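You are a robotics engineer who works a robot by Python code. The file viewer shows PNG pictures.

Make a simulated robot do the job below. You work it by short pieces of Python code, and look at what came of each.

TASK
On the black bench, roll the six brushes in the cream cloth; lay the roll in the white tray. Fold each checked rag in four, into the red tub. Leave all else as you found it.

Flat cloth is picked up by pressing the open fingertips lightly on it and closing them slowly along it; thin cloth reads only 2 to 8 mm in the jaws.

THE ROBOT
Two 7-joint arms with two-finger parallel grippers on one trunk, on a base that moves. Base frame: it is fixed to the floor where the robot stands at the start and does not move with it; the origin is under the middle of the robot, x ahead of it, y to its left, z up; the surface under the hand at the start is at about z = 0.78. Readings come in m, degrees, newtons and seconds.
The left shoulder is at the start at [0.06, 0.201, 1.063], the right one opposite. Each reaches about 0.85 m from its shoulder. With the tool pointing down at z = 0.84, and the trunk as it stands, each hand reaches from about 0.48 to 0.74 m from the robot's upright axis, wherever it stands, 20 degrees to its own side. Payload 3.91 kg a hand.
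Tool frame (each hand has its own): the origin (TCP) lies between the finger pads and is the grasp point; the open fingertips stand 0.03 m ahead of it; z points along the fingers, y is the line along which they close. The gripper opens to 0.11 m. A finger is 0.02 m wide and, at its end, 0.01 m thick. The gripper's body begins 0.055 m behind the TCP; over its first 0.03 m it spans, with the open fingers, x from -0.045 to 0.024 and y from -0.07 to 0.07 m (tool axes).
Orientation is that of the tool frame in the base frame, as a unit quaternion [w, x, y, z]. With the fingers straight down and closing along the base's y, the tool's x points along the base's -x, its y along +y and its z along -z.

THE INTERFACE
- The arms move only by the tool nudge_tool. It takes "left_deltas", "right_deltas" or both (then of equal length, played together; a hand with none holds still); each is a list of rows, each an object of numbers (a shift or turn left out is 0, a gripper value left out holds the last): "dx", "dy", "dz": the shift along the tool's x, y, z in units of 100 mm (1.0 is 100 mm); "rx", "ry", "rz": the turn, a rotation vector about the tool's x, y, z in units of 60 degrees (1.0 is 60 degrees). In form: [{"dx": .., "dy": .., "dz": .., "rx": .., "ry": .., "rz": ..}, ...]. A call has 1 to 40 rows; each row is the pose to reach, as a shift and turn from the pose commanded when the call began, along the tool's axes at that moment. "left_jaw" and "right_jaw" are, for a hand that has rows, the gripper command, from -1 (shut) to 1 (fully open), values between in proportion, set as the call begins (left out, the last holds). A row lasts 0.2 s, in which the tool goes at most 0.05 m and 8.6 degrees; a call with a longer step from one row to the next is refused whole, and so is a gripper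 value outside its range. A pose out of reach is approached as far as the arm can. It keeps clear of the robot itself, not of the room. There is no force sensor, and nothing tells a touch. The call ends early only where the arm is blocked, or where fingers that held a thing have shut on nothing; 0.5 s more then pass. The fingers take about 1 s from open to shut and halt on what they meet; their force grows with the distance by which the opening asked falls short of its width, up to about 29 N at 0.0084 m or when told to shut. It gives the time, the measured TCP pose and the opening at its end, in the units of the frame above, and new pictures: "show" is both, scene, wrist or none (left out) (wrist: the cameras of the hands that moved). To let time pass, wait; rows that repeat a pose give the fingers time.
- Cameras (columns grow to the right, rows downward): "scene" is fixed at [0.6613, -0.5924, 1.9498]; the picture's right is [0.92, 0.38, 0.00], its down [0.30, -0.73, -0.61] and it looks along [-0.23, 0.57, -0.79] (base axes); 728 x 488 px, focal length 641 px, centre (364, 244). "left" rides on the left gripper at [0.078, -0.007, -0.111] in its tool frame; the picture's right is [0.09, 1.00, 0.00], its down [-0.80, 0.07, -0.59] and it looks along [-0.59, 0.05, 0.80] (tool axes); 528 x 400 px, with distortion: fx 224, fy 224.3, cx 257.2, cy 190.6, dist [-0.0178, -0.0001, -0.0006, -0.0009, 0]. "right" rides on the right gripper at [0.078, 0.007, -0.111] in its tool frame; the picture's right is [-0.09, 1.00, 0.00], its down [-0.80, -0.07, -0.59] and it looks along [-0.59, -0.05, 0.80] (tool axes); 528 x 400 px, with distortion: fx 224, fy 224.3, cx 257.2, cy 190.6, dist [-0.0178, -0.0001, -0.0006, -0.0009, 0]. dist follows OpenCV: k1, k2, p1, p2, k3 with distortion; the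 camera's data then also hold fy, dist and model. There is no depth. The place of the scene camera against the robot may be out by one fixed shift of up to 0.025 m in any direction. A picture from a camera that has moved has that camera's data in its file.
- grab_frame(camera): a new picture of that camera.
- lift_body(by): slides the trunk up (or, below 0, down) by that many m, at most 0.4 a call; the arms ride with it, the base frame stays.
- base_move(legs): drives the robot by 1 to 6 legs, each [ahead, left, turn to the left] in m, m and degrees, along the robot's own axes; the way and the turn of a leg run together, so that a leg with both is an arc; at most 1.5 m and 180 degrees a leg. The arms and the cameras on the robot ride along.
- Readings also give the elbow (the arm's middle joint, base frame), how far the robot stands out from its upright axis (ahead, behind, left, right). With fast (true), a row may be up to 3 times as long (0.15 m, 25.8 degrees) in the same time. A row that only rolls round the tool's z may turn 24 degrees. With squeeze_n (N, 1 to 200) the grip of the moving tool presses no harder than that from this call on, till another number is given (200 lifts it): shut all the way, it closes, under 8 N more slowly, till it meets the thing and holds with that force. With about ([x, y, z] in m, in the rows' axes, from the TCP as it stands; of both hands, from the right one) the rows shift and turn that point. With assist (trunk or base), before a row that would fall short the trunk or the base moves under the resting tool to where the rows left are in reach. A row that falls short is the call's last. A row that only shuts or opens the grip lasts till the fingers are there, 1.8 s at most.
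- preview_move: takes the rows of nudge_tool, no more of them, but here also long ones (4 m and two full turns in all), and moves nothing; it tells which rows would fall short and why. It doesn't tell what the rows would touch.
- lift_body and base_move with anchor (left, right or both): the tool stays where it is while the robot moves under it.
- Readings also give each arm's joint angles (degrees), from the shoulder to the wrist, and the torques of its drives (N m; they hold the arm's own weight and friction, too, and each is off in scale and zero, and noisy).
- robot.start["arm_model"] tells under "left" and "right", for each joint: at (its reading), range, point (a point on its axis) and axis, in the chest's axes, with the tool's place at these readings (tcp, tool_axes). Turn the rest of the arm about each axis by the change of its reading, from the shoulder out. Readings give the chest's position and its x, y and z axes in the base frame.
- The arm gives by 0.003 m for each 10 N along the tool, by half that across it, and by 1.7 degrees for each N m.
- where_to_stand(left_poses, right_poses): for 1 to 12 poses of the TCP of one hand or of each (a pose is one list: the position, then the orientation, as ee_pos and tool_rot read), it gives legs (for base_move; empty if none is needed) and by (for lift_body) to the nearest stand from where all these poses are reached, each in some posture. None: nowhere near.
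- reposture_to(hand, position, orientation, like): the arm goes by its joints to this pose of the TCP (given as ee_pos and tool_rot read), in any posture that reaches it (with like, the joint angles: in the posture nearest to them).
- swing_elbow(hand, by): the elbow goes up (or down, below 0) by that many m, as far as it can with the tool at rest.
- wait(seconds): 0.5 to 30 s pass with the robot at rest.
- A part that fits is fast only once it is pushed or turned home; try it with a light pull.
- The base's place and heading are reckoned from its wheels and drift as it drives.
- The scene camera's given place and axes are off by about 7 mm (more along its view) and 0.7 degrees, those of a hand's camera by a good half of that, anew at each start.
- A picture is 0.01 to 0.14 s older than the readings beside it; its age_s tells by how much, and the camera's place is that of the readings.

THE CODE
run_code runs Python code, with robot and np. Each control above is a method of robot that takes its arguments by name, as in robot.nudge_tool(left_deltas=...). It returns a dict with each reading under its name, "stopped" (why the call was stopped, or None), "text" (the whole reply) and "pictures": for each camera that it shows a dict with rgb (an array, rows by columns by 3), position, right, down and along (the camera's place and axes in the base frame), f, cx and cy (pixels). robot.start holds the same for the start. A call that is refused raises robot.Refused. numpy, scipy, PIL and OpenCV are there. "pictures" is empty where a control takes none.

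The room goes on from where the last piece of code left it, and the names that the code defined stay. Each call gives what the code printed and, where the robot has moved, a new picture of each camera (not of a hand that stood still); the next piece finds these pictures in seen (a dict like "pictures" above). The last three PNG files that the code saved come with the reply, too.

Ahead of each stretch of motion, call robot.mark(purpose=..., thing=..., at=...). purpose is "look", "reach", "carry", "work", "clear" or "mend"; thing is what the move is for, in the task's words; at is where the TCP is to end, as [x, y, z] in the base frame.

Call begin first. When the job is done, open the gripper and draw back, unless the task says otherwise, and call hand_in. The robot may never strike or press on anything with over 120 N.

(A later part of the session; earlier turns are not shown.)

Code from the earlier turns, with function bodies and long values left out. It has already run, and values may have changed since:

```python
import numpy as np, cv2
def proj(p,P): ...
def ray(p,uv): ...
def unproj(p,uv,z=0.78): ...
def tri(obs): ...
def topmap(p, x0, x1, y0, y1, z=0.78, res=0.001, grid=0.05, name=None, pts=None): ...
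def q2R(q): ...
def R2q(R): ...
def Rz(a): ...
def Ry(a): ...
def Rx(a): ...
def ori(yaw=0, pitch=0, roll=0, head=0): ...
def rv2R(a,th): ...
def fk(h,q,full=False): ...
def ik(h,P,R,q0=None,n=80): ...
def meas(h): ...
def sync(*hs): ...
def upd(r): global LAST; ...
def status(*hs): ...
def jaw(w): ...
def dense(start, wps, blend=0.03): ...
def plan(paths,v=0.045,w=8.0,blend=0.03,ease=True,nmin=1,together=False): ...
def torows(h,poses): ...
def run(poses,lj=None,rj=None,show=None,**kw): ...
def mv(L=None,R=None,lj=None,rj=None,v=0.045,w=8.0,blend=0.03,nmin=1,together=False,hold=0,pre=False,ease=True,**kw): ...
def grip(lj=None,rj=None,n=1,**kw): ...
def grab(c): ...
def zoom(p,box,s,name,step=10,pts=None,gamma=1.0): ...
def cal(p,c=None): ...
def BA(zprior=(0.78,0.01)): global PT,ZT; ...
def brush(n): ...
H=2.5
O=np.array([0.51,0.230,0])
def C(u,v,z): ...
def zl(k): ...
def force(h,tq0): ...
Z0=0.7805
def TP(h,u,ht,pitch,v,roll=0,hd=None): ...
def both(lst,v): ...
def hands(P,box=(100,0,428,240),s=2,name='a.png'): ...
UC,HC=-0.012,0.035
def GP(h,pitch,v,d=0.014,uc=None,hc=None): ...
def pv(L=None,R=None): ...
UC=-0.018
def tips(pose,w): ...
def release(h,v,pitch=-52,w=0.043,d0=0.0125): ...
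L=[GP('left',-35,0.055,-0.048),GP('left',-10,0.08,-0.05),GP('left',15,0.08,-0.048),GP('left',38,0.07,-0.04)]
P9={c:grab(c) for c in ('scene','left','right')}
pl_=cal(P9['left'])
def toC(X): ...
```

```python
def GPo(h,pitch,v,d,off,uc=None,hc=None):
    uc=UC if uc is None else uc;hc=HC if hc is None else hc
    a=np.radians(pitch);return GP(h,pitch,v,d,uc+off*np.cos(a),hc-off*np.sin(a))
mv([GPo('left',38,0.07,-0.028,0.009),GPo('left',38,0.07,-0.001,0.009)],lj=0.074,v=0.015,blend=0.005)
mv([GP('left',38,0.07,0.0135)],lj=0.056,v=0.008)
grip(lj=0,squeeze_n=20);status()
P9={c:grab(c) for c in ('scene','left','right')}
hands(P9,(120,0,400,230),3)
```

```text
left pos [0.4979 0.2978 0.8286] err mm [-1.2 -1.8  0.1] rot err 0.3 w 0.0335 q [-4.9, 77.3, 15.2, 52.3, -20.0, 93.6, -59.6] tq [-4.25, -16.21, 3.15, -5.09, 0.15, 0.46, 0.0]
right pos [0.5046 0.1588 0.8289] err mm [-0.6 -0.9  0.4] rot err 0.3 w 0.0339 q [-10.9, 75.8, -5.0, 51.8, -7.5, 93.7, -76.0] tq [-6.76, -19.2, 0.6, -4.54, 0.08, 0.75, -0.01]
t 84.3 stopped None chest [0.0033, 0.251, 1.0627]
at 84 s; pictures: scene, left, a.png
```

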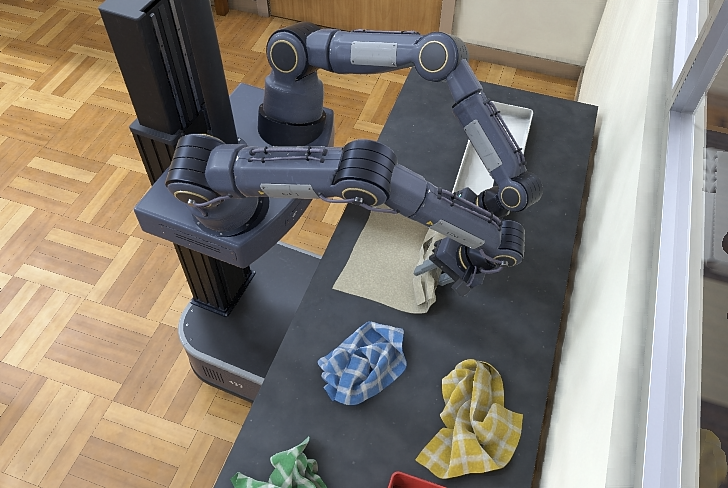

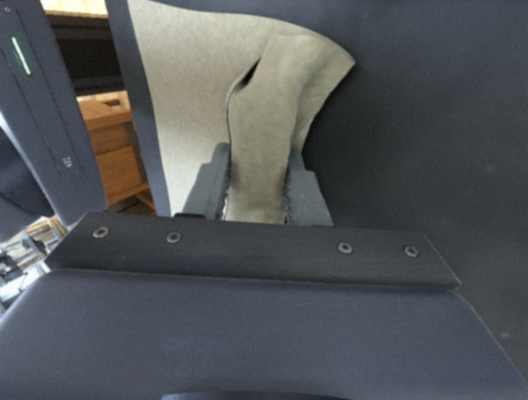

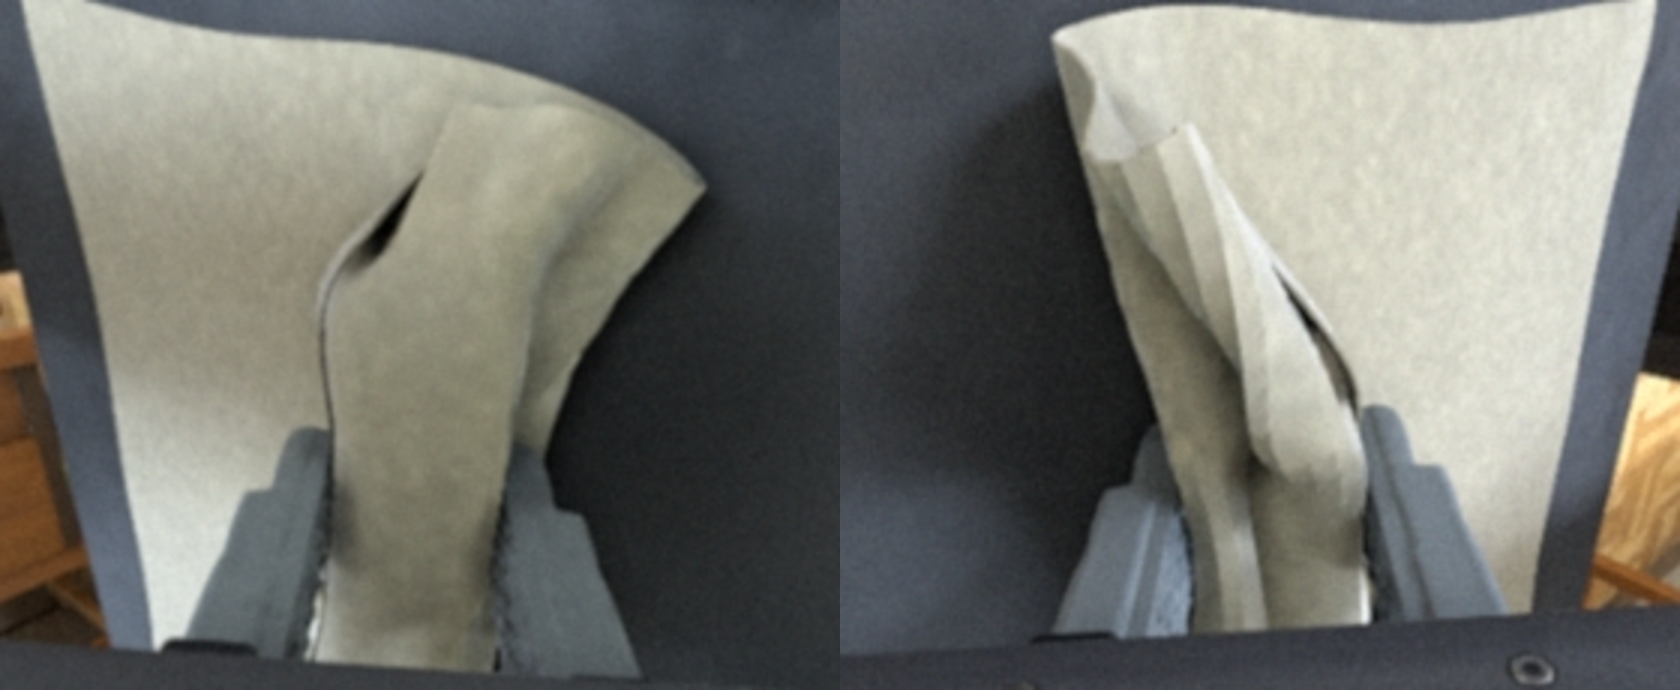

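```python
def turn(hv,p0=38,p1=-52,d=0.0135,lift=0.0):
    n=int(np.ceil(abs(p1-p0)/8.2))+1;st=np.ones(n);st[0]=0.6;st[-1]=0.4;f=np.cumsum(st)/st.sum()
    return {h:[GP(h,p0+(p1-p0)*x,v,d,hc=HC+lift*np.sin(np.pi*x)) for x in f] for h,v in hv.items()}
robot.mark(purpose='work',thing='brushes in the cream cloth',at=GP('left',-52,0.07)[0].tolist())
run(turn({'left':0.07,'right':-0.07}));status()
P9={c:grab(c) for c in ('scene','left','right')}
hands(P9,(120,0,400,230),3)
zoom(P9['scene'],(330,170,540,350),6,'b.png',0);
```

```text
left pos [0.474  0.2976 0.8257] err mm [-2. -1.  0.] rot err 0.2 w 0.0324 q [-19.8, 63.2, 4.5, 121.8, -140.6, 62.1, 65.6] tq [-4.14, -11.64, 2.05, -1.08, -0.38, 0.66, 0.03]
right pos [0.4808 0.1582 0.826 ] err mm [-1.3 -0.5  0.3] rot err 0.4 w 0.032 q [-57.4, 78.3, -47.1, 125.5, 3.9, -44.5, -50.1] tq [-3.64, -14.5, -4.83, -1.09, 0.82, -1.15, 0.07]
t 87.8 stopped None chest [0.0021, 0.2513, 1.0622]
at 88 s; pictures: scene, right, left, a.png, b.png
```

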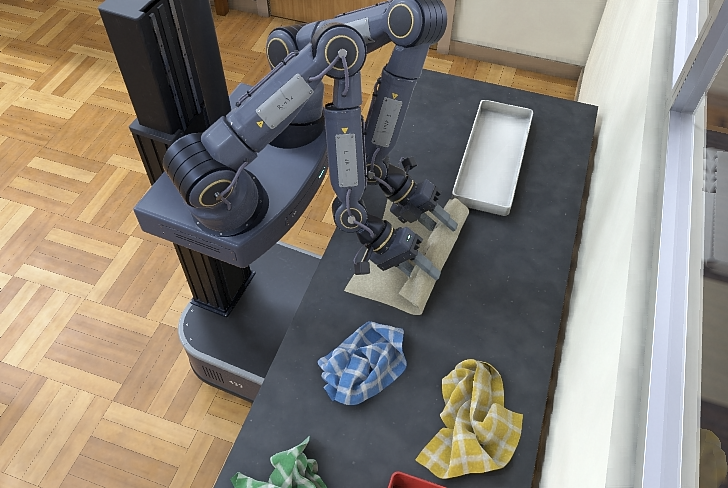

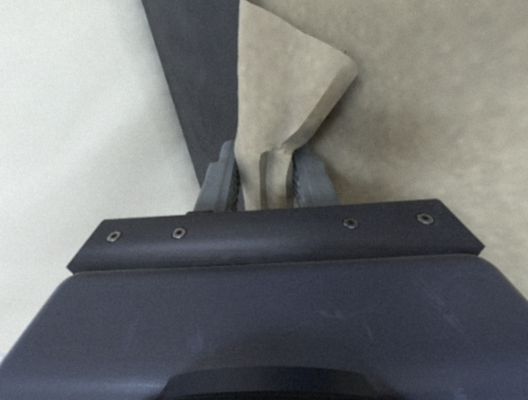

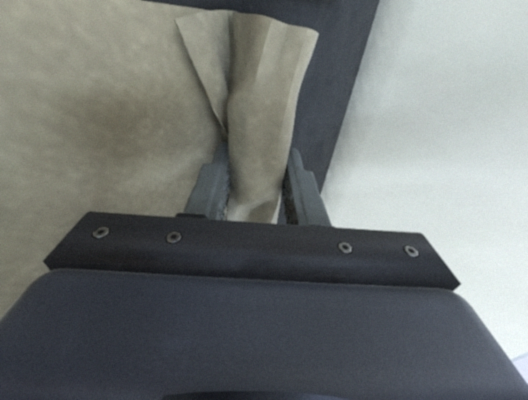

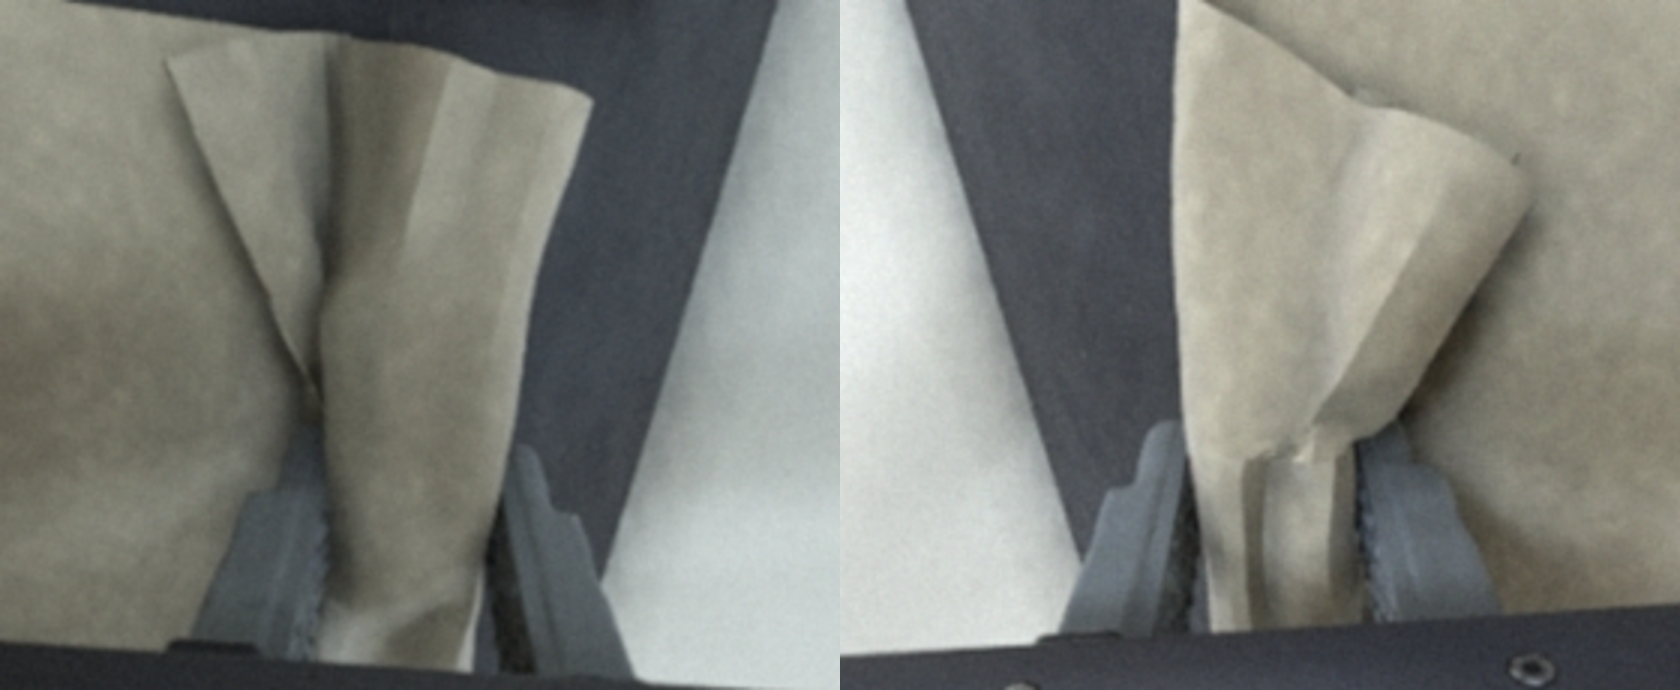

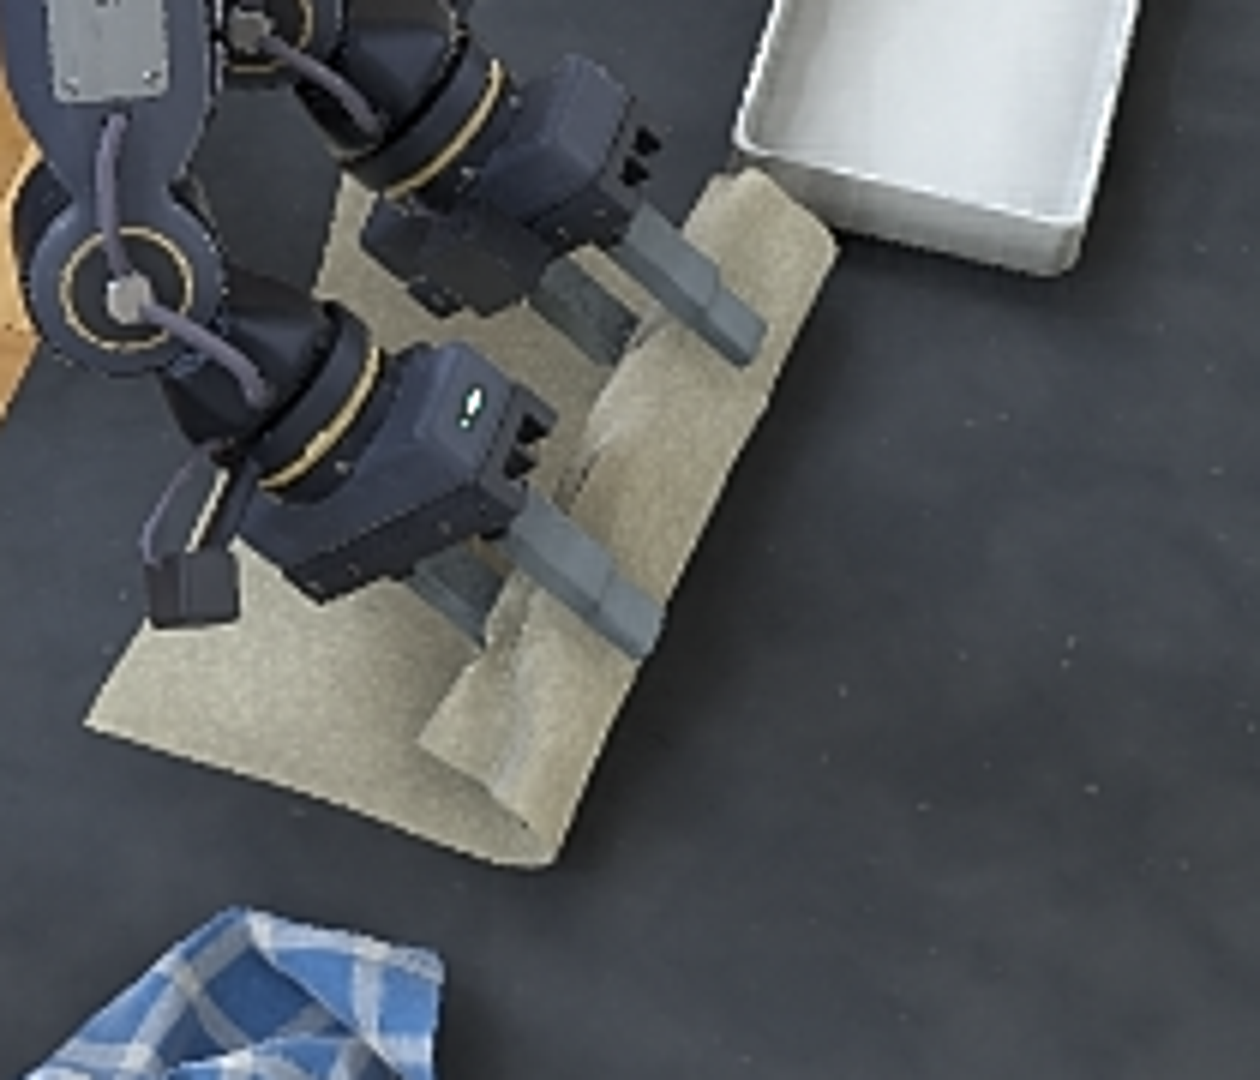

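```python
robot.mark(purpose='work',thing='brushes in the cream cloth',at=GP('left',38,0.012)[0].tolist())
release('left',0.07,d0=0.0135)
L=[GP('left',-35,0.07,-0.048),GP('left',-10,0.06,-0.05),GP('left',15,0.035,-0.048),GP('left',38,0.012,-0.04)]
mv(L,lj=0.062,blend=0.02,w=8.3);status()
P9={c:grab(c) for c in ('scene','left','right')}
pl_=cal(P9['left'])
zoom(pl_,(160,0,360,230),5,'a.png',10,proj(pl_,tips(GP('left',38,0.012),0.062)),gamma=0.8)
zoom(P9['scene'],(330,170,540,350),6,'b.png',0);
```

```text
left pos [0.5336 0.2414 0.8704] err mm [-0.9 -1.7 -0.3] rot err 0.3 w 0.0624 q [-10.8, 87.2, 27.1, 27.3, -27.7, 110.1, -56.6] tq [-5.39, -17.65, 2.57, -5.56, 0.23, 0.53, 0.04]
right pos [0.4813 0.158  0.8263] err mm [-0.8 -0.7  0.6] rot err 0.2 w 0.0335 q [-57.4, 78.2, -47.1, 125.5, 4.0, -44.4, -50.0] tq [-3.84, -12.79, -4.29, -0.73, 0.44, -0.7, -0.05]
t 92.9 stopped None chest [0.0027, 0.2513, 1.0624]
at 93 s; pictures: scene, left, a.png, b.png
```

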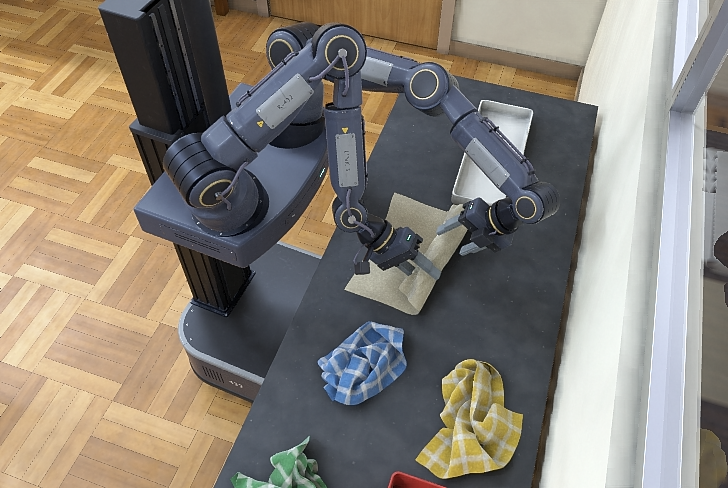

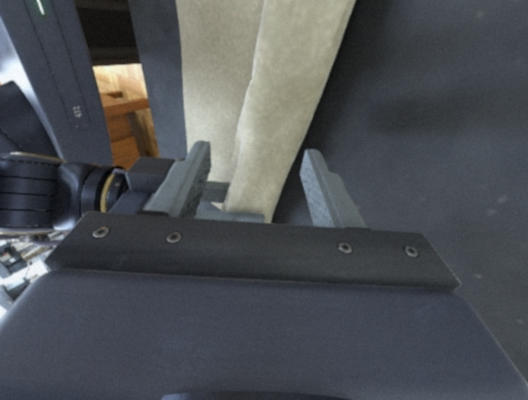

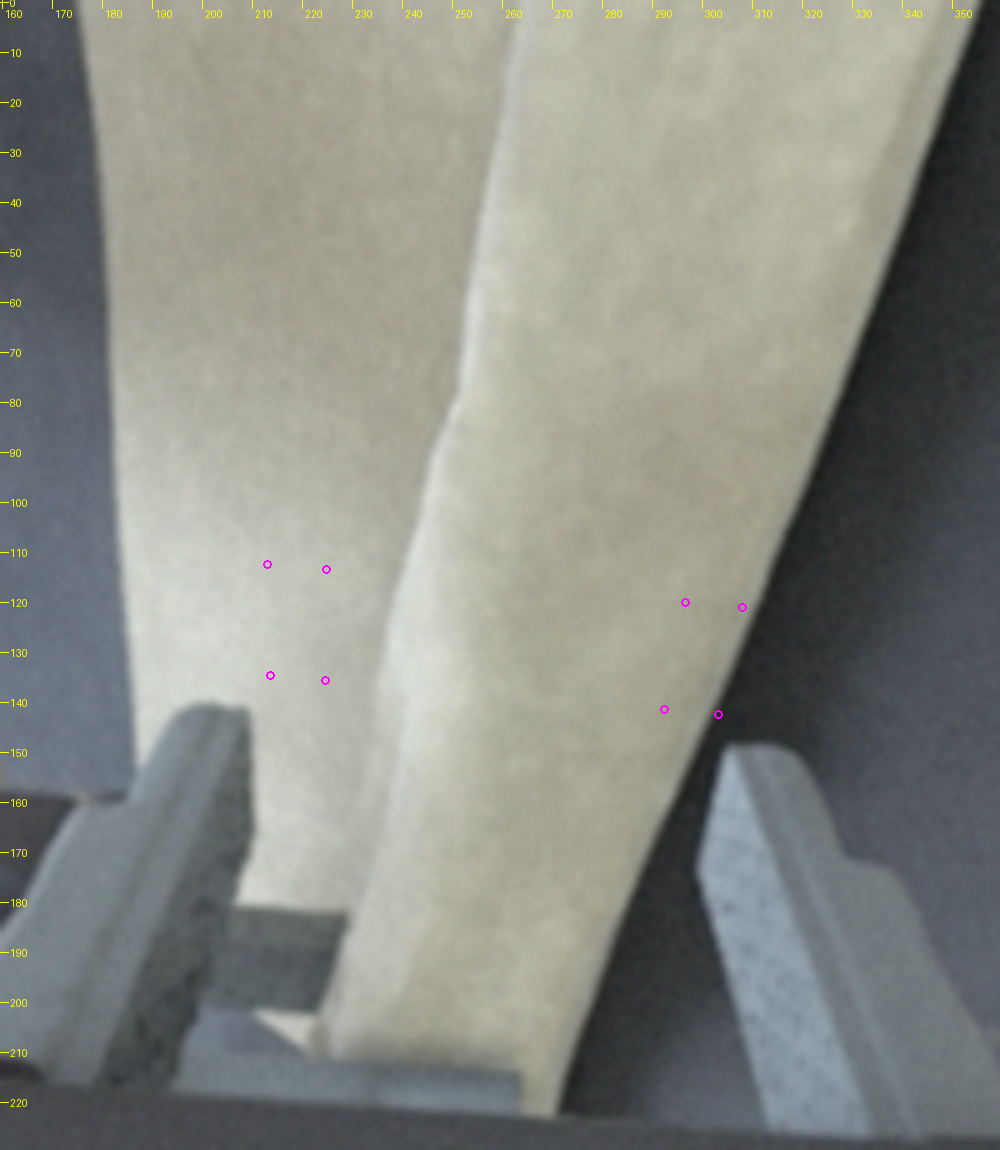

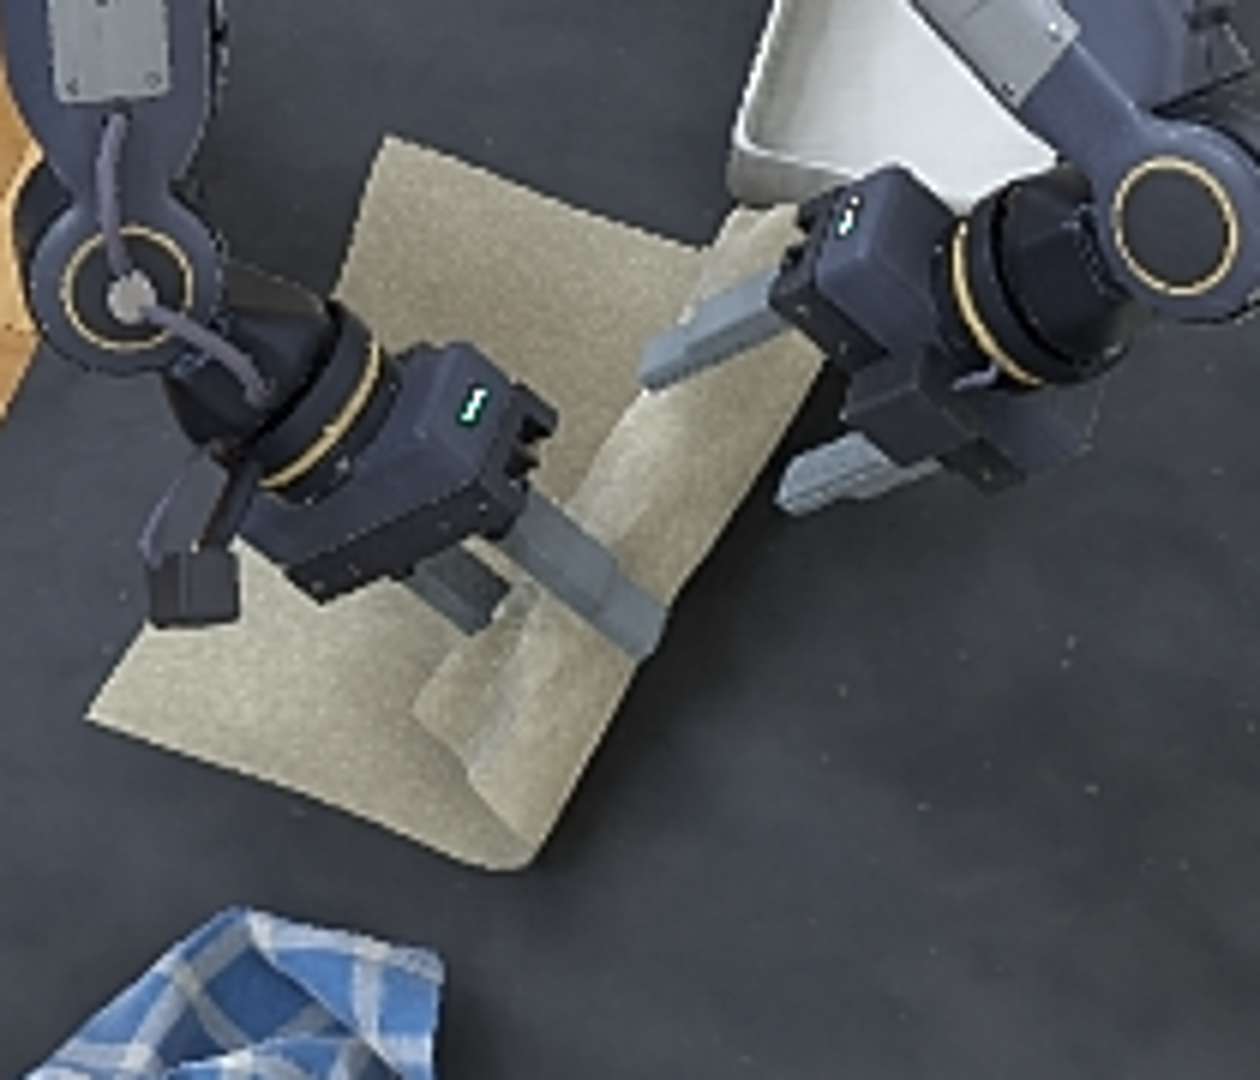

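```python
def enter(h,v,off=0.010,w=0.074,w2=0.057,d=0.0135,sq=22):
    k=h[0]
    d0=min(d,(HC-0.001-(off+w/2+0.01)*0.616)/0.788+0.001)
    mv(**{k.upper():[GPo(h,38,v,-0.028,off),GPo(h,38,v,d0,off)],k+'j':w},v=0.016,blend=0.005)
    mv(**{k.upper():[GP(h,38,v,d)],k+'j':w2},v=0.009)
    grip(**{k+'j':0},squeeze_n=sq)
enter('left',0.012,sq=26);status()
P9={c:grab(c) for c in ('scene','left','right')}
hands(P9,(120,0,400,230),3)
```

```text
left pos [0.5001 0.24   0.8277] err mm [-1.5 -1.6 -0.8] rot err 0.2 w 0.0335 q [-7.1, 84.5, 26.5, 43.5, -27.5, 98.1, -52.8] tq [-5.13, -17.08, 4.47, -5.44, 0.55, 0.65, -0.04]
right pos [0.4813 0.1579 0.8264] err mm [-0.8 -0.8  0.7] rot err 0.4 w 0.032 q [-57.3, 78.0, -47.1, 125.5, 3.6, -44.2, -50.0] tq [-3.77, -12.53, -4.18, -0.55, 0.47, -0.76, -0.04]
t 96.2 stopped None chest [0.0027, 0.2512, 1.0624]
at 96 s; pictures: scene, left, a.png
```

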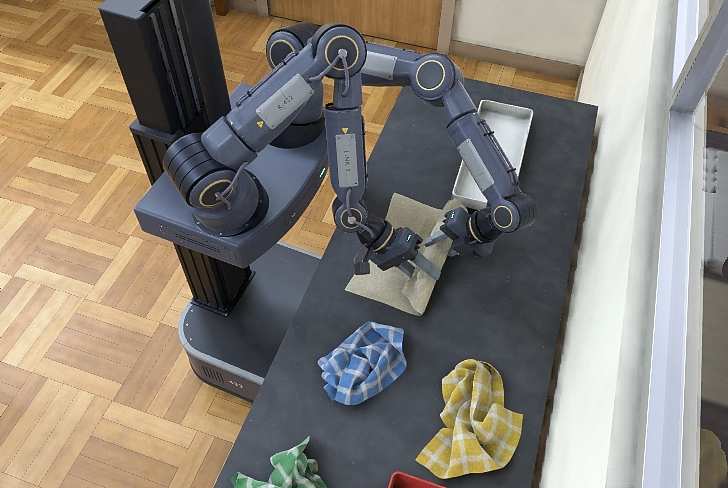

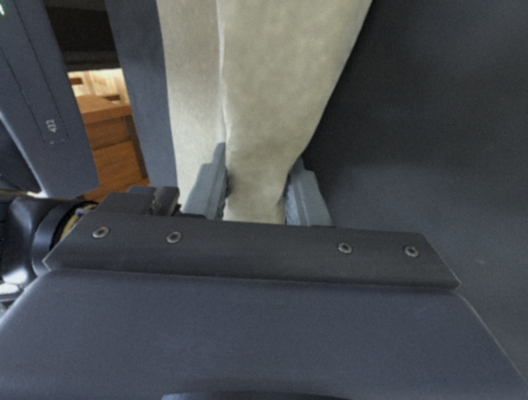

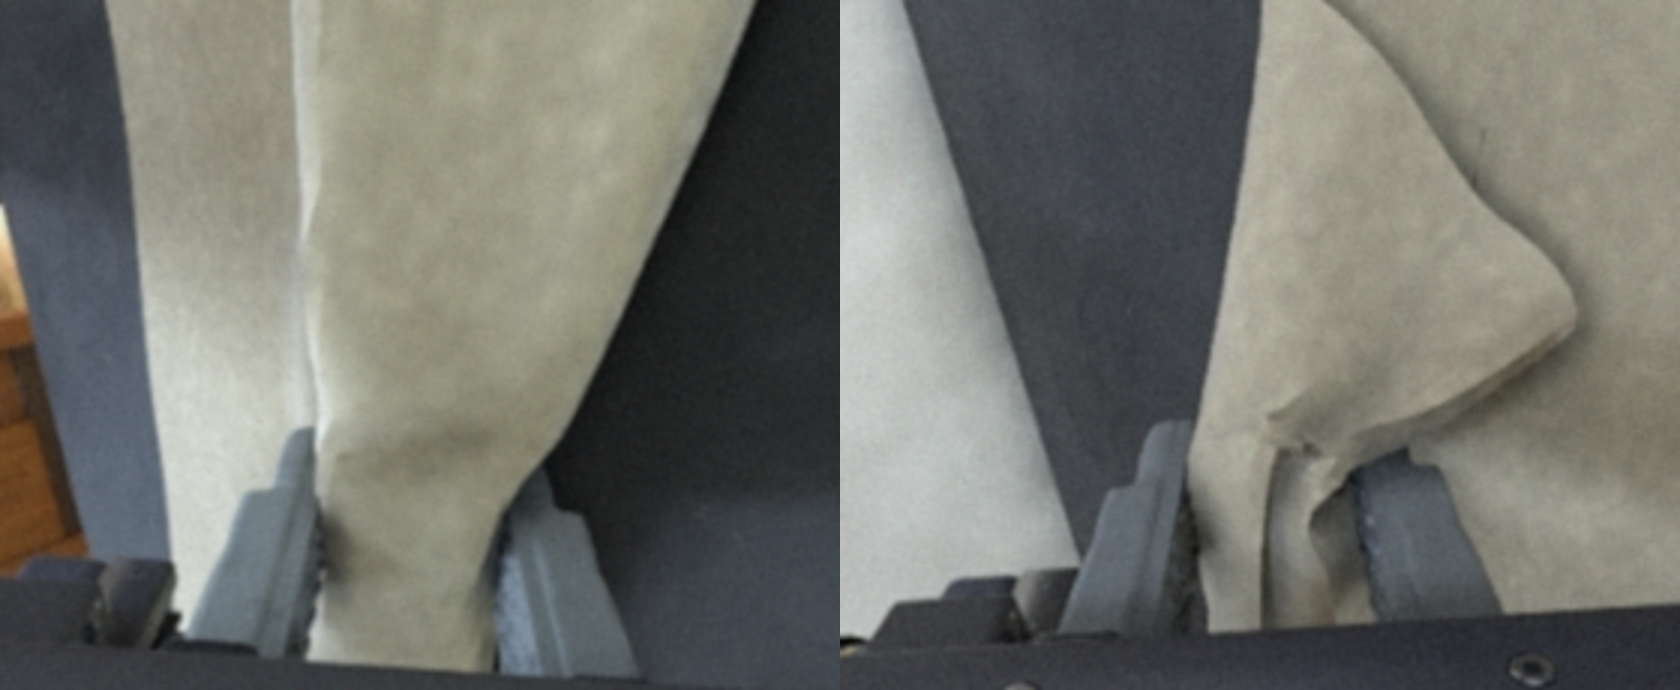

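```python
robot.mark(purpose='work',thing='brushes in the cream cloth',at=GP('left',-52,0.012)[0].tolist())
ps=[GP('right',-52,-0.07,0.0135)]*2+[GP('right',-52,v,d) for v,d in ((-0.07,0.005),(-0.07,-0.012),(-0.075,-0.036),(-0.10,-0.048))]
run({'right':ps},rj=0.043)
Pq=grab('right');zoom(Pq,(120,0,400,230),3,'c.png',0)
Lr=turn({'left':0.012})['left'];n=len(Lr)
Rr=[]
for i in range(n):
    f=(i+1)/n;st=np.ones(n);st[0]=0.6;st[-1]=0.4;x=(np.cumsum(st)/st.sum())[i]
    v=np.interp(x,[0,0.2,0.7,1],[-0.10,-0.135,-0.135,-0.07]);d=np.interp(x,[0,0.8,1],[-0.048,-0.05,-0.04])
    Rr.append(GP('right',-52+90*x,v,d))
if pv(Lr,Rr):
    run({'left':Lr,'right':Rr},rj=0.074);status()
    P9={c:grab(c) for c in ('scene','left','right')}
    hands(P9,(120,0,400,230),3)
    zoom(P9['scene'],(330,170,540,350),6,'b.png',0);
```

```text
every row is in reach
left pos [0.4764 0.2392 0.8252] err mm [-2.1 -1.4 -0.5] rot err 0.4 w 0.0312 q [-39.4, 67.1, -6.5, 114.7, -129.5, 51.7, 71.4] tq [-3.11, -13.72, 0.63, -2.94, -0.32, 0.99, -0.03]
right pos [0.5376 0.1599 0.8715] err mm [-0.5 -1.3  0.8] rot err 0.1 w 0.0737 q [-9.9, 77.9, -0.5, 38.6, -11.0, 104.9, -75.2] tq [-6.86, -19.79, 0.76, -5.25, 0.09, 0.74, -0.06]
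t 101.8 stopped None chest [0.0029, 0.2506, 1.0637]
at 102 s; pictures: scene, right, left, c.png, a.png, b.png
```

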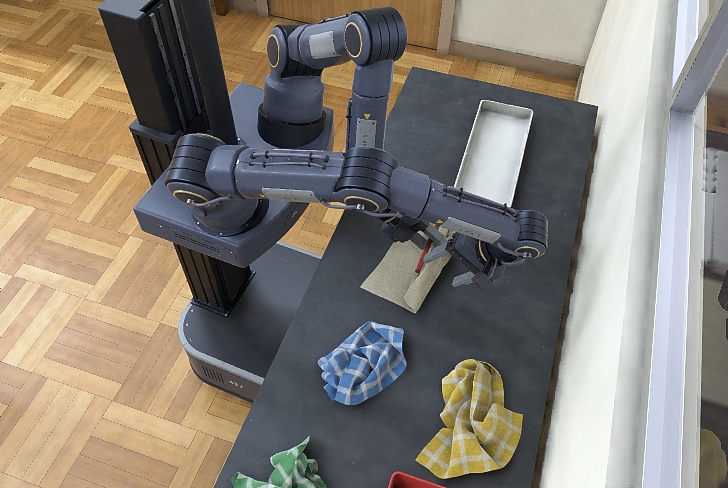

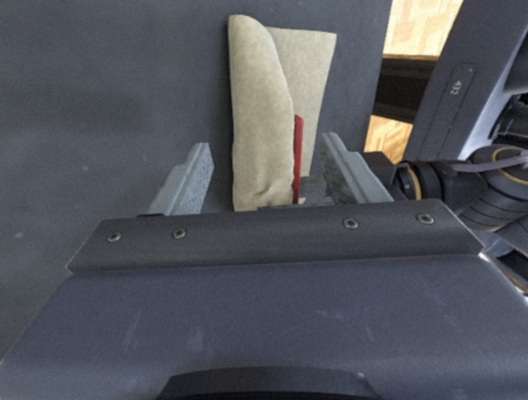

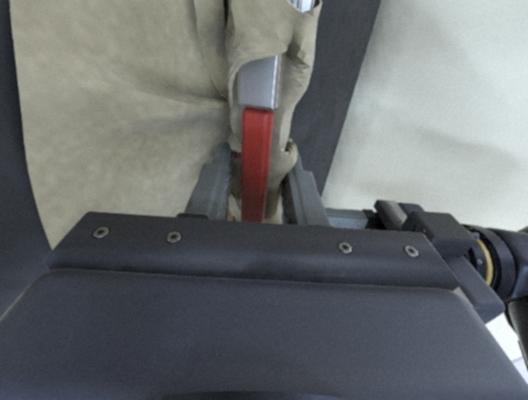

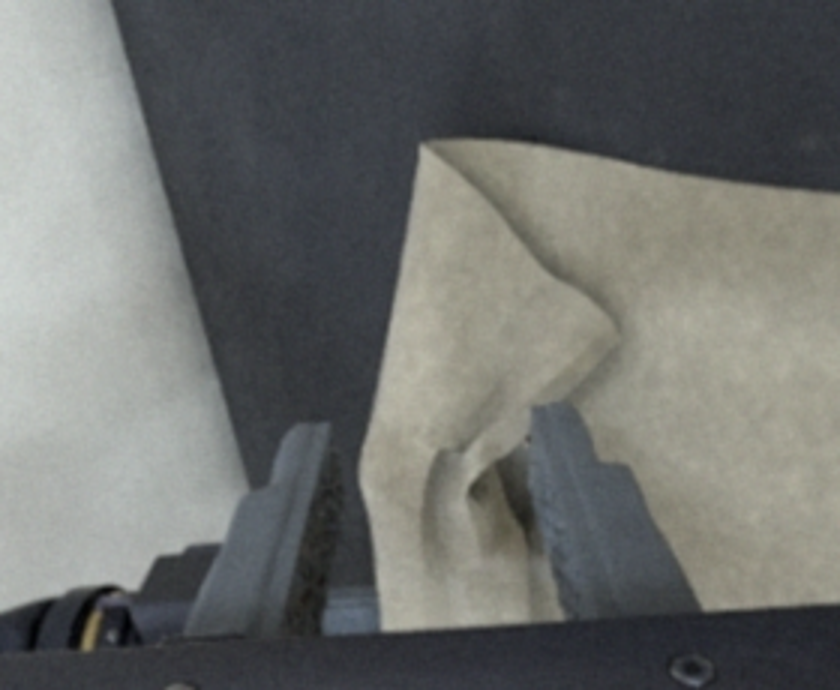

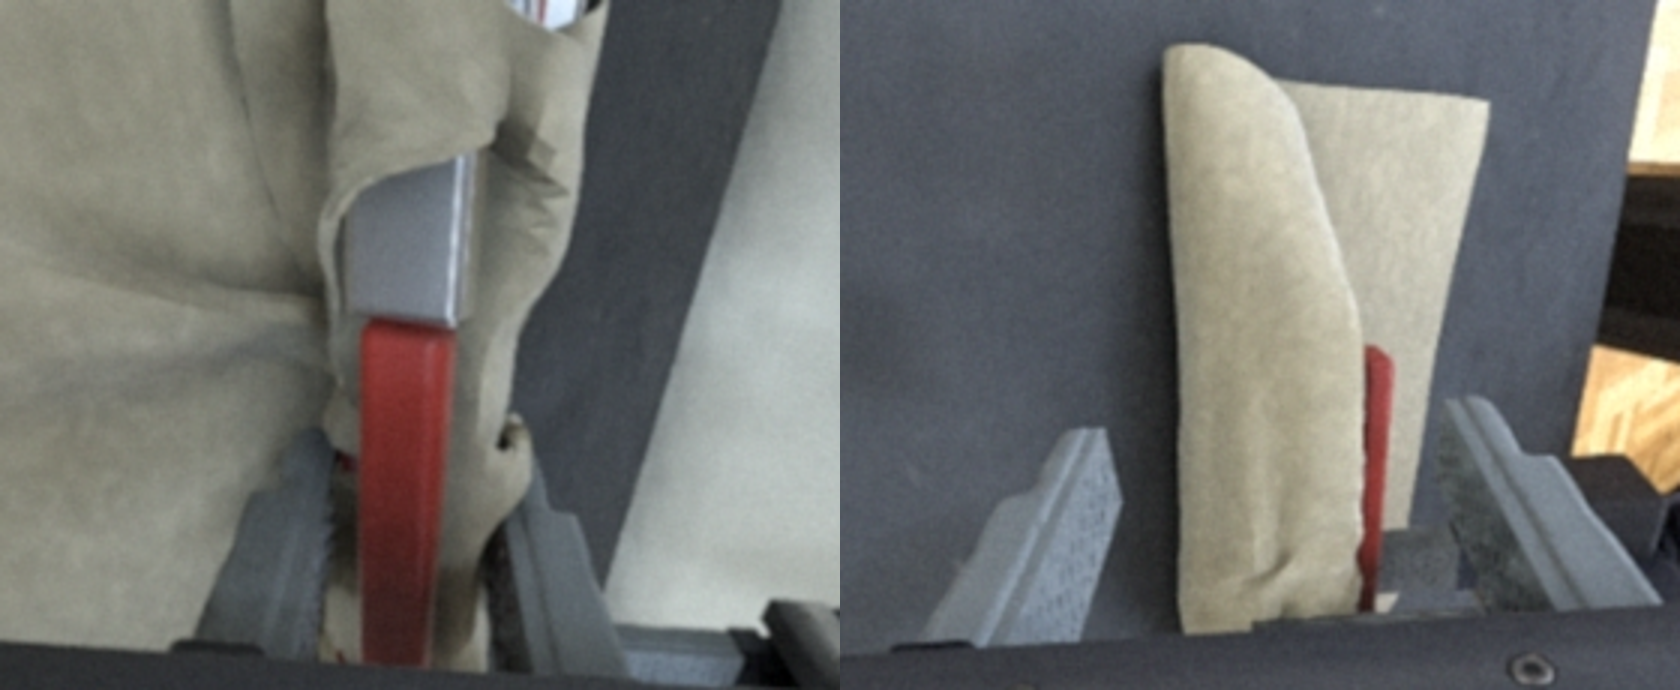

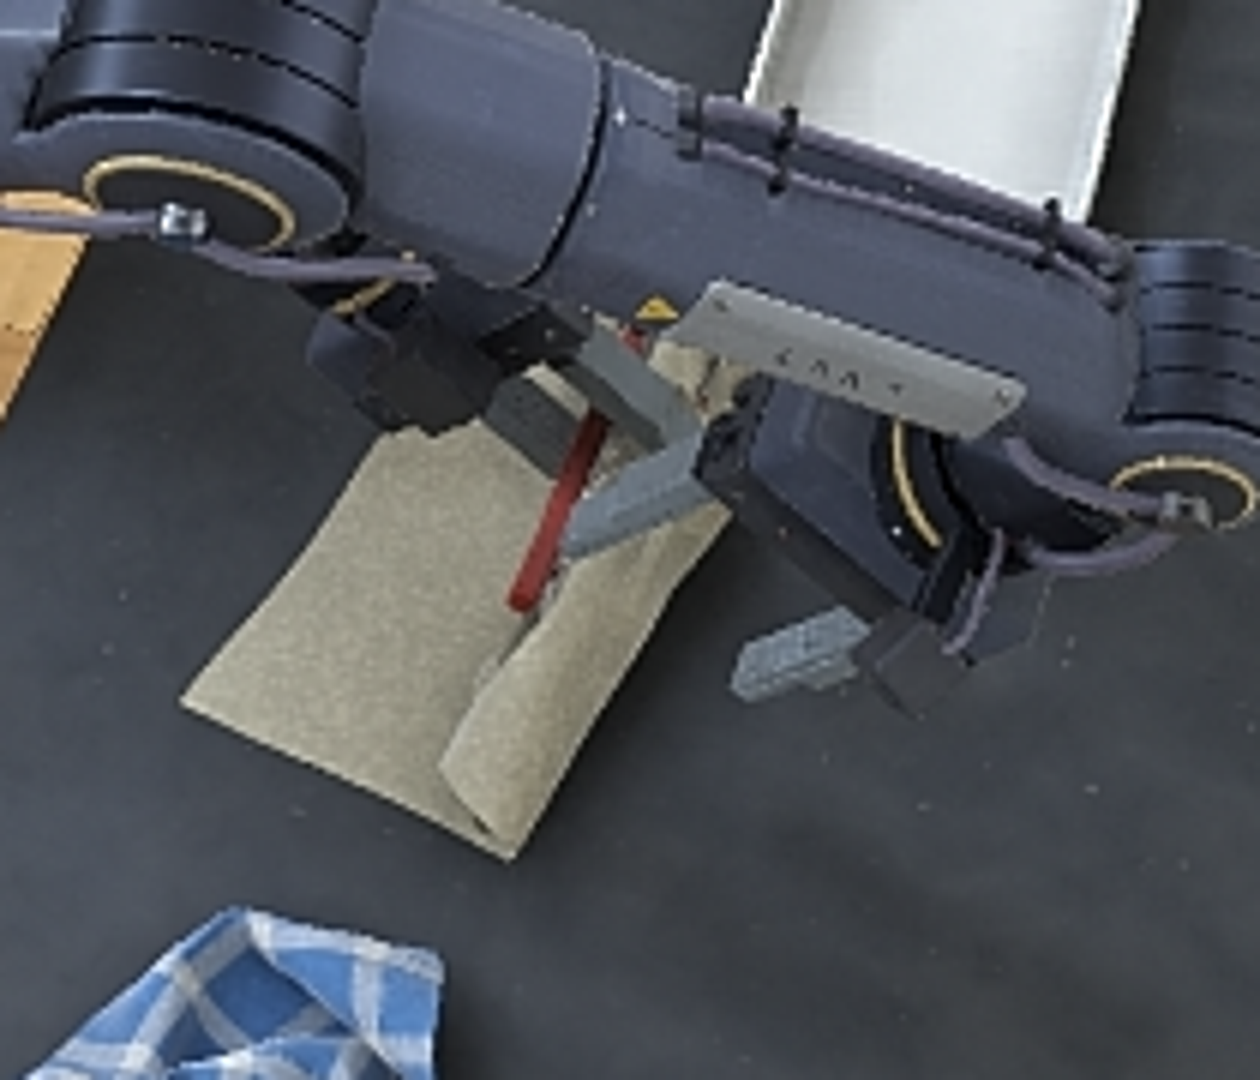

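```python
zoom(P9['left'],(190,0,350,230),6,'a.png',10,gamma=0.75)
zoom(P9['right'],(200,0,360,230),6,'b.png',10,gamma=0.9)
zoom(P9['scene'],(390,205,480,325),11,'c.png',10);
```

```text
at 102 s; pictures: a.png, b.png, c.png
```

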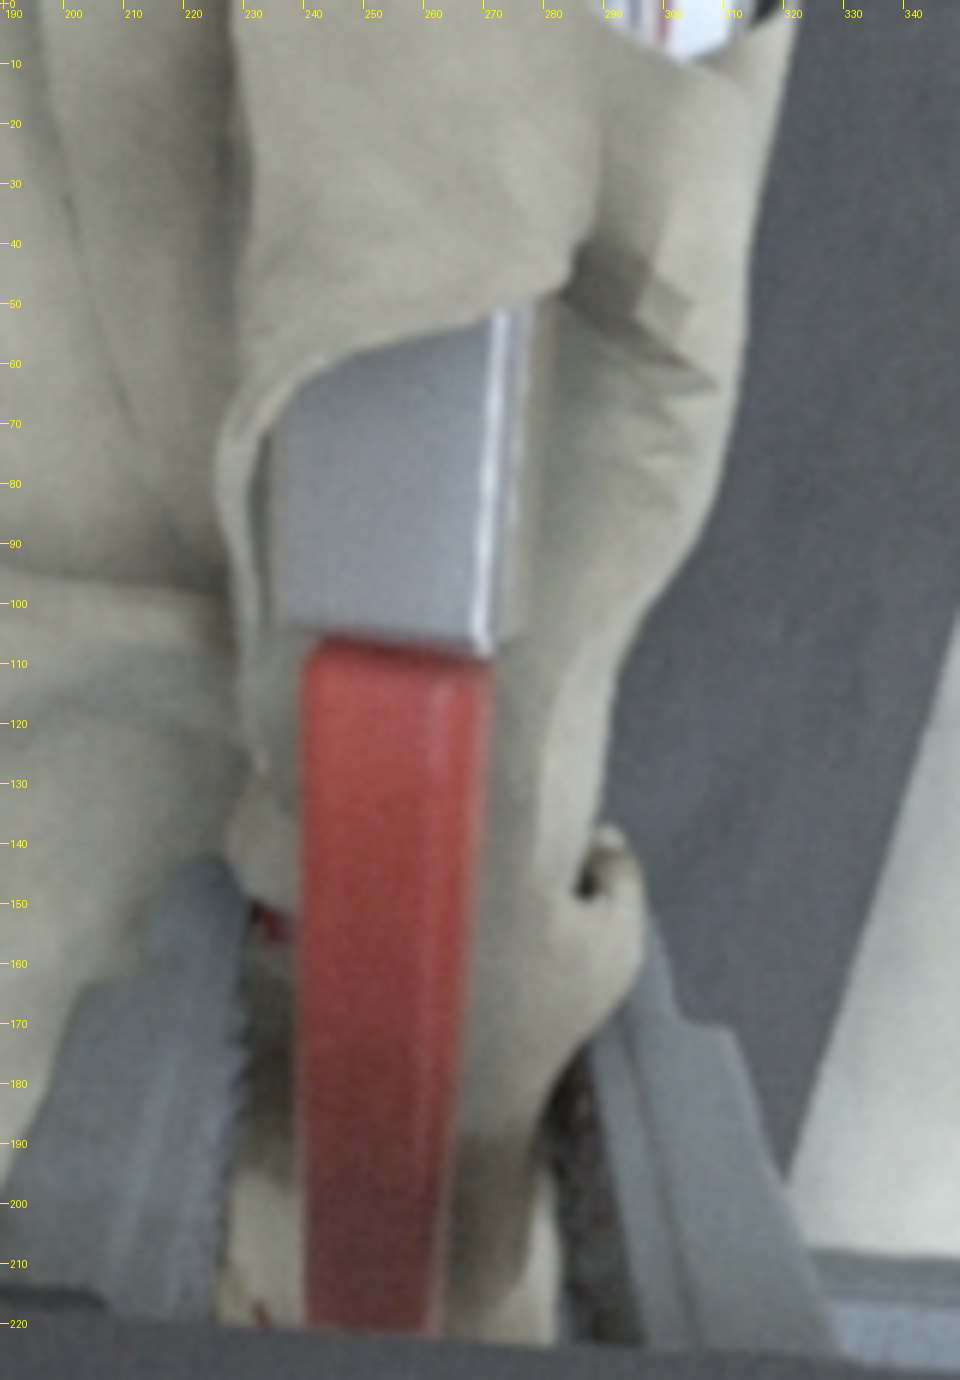

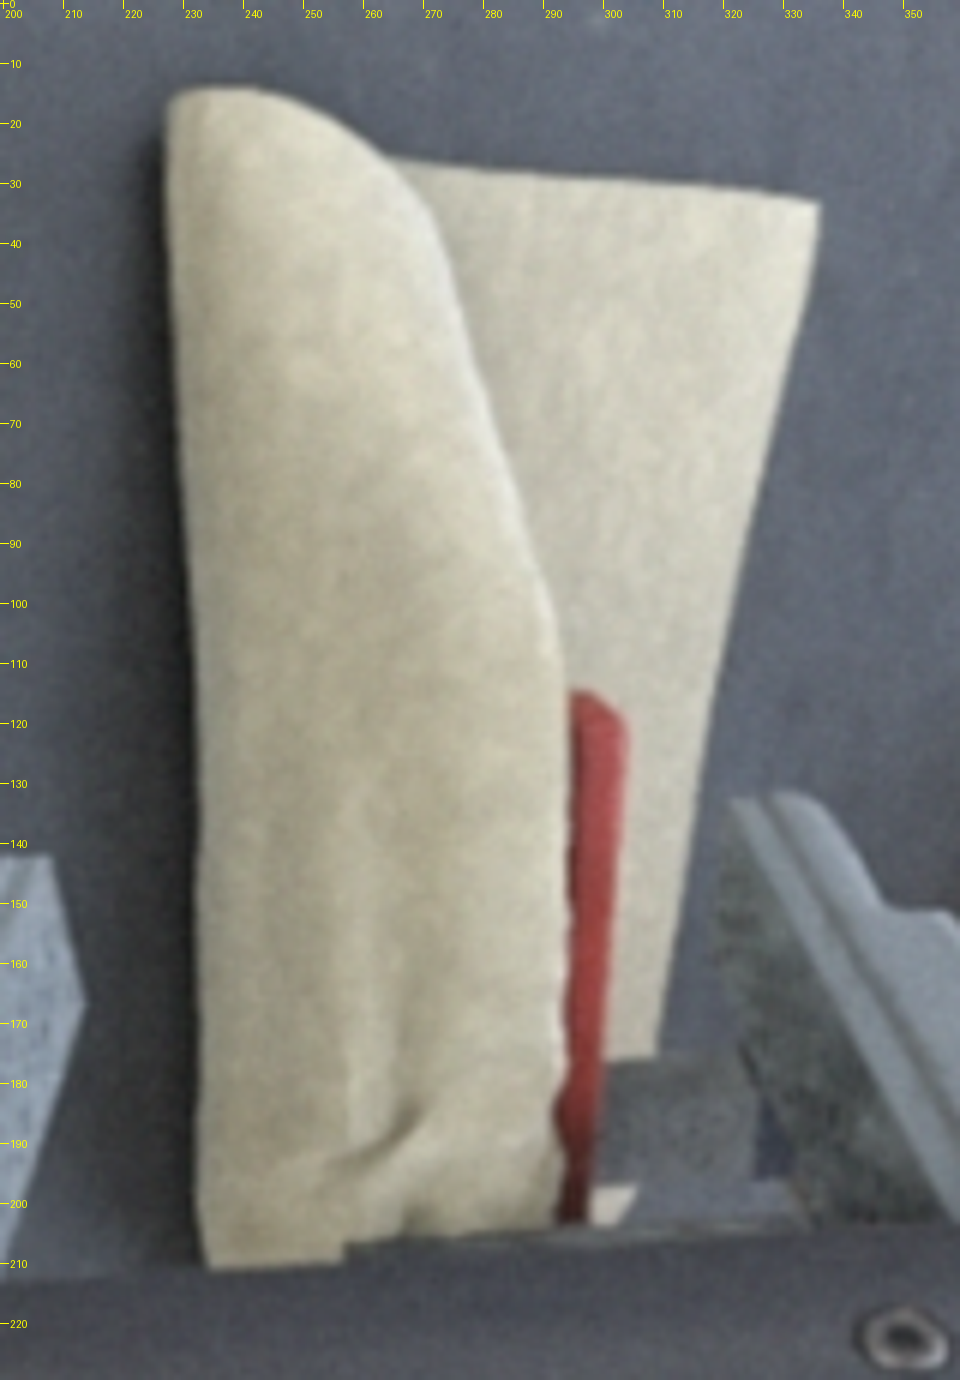

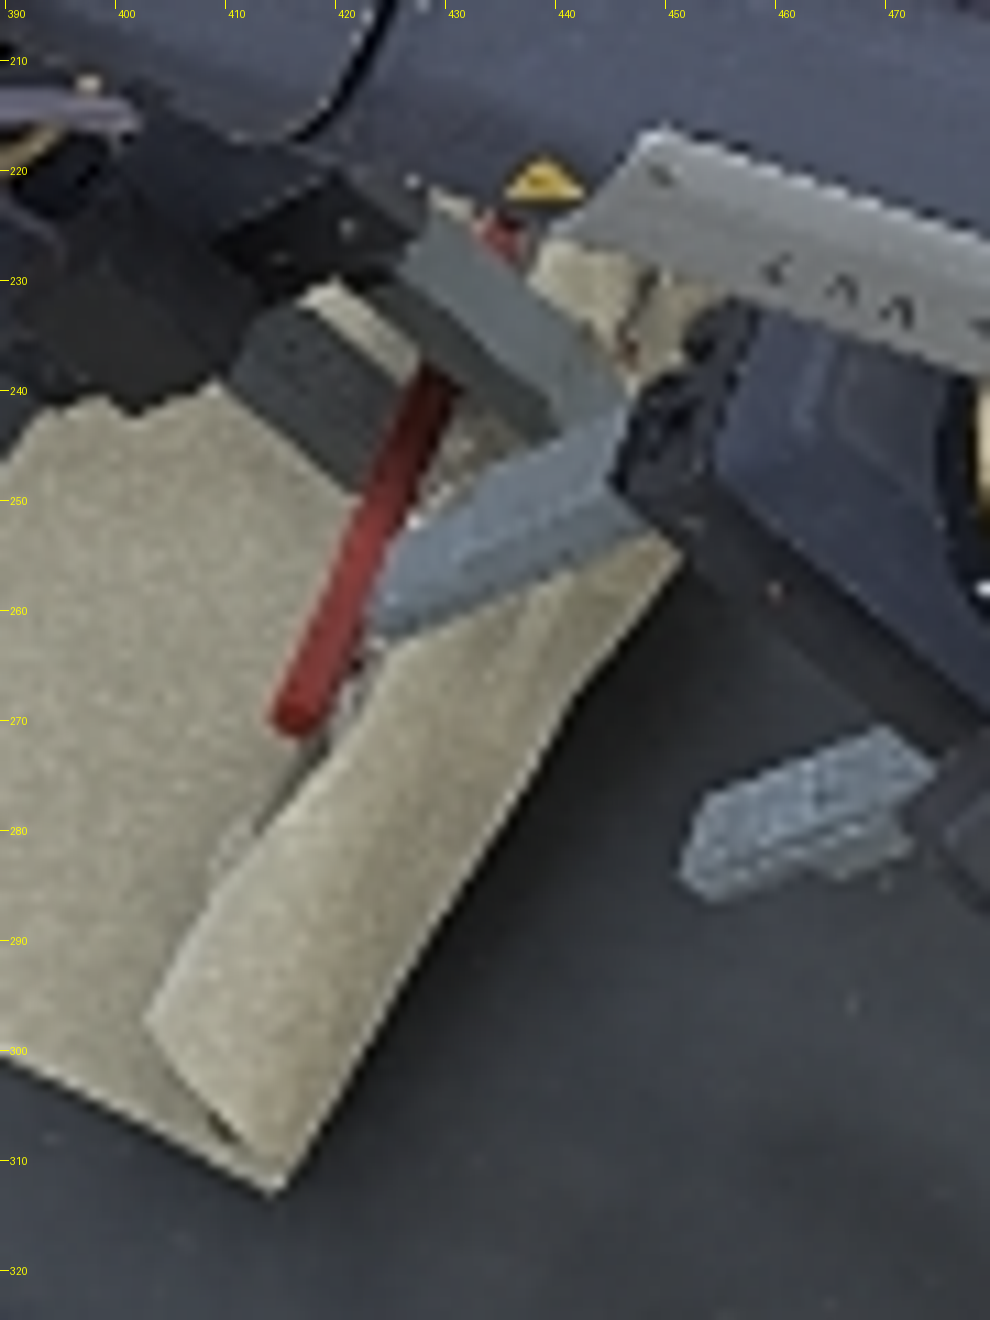

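```python
pl_,pr,sc=cal(P9['left']),cal(P9['right']),cal(P9['scene'])
t,R=meas('left')
X,e=tri([(pr,(298,116.5)),(sc,(416.3,270.5))]);print('end',X,e,toC(X),R.T@(X-t))
X2,e=tri([(pl_,(255,107)),(sc,(435.5,224))]);print('junction',X2,e,toC(X2),R.T@(X2-t),np.linalg.norm(X2-X))
d=ray(pl_,(255,107))[0]
for s in np.arange(0.09,0.14,0.005):
    Y=pl_['position']+s*d;print(round(s,3),np.round(R.T@(Y-t),4),round(np.linalg.norm(Y-X),4),np.round(proj(sc,Y),1))
```

```text
end [0.47257611 0.15026007 0.83334525] [array([-0.1, -0.1]), array([ 0. , -0.1])] [-0.0409 -0.078   0.0528] [-0.08871212  0.00202909 -0.01083147]
junction [0.46649142 0.28621254 0.82850129] [array([ 5.2, -4.4]), array([-1. ,  0.8])] [-0.041   0.0581  0.048 ] [ 0.04736529 -0.00247855 -0.00834527] 0.13617474778861646
0.09 [ 0.0495 -0.0047 -0.0231] 0.1389 [429.4 220.4]
0.095 [ 0.0481 -0.0047 -0.0183] 0.1372 [430.8 222.1]
0.1 [ 0.0468 -0.0046 -0.0135] 0.1357 [432.1 223.9]
0.105 [ 0.0454 -0.0046 -0.0087] 0.1343 [433.5 225.7]
0.11 [ 0.044  -0.0045 -0.0039] 0.1331 [434.8 227.4]
0.115 [ 0.0426 -0.0045  0.0009] 0.132 [436.1 229.2]
0.12 [ 0.0412 -0.0044  0.0057] 0.1312 [437.5 230.9]
0.125 [ 0.0399 -0.0044  0.0105] 0.1305 [438.8 232.7]
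0.13 [ 0.0385 -0.0043  0.0153] 0.13 [440.2 234.4]
0.135 [ 0.0371 -0.0043  0.0201] 0.1297 [441.5 236.1]
0.14 [ 0.0357 -0.0043  0.0249] 0.1296 [442.8 237.9]
at 102 s; pictures: none, as the robot has not moved
```

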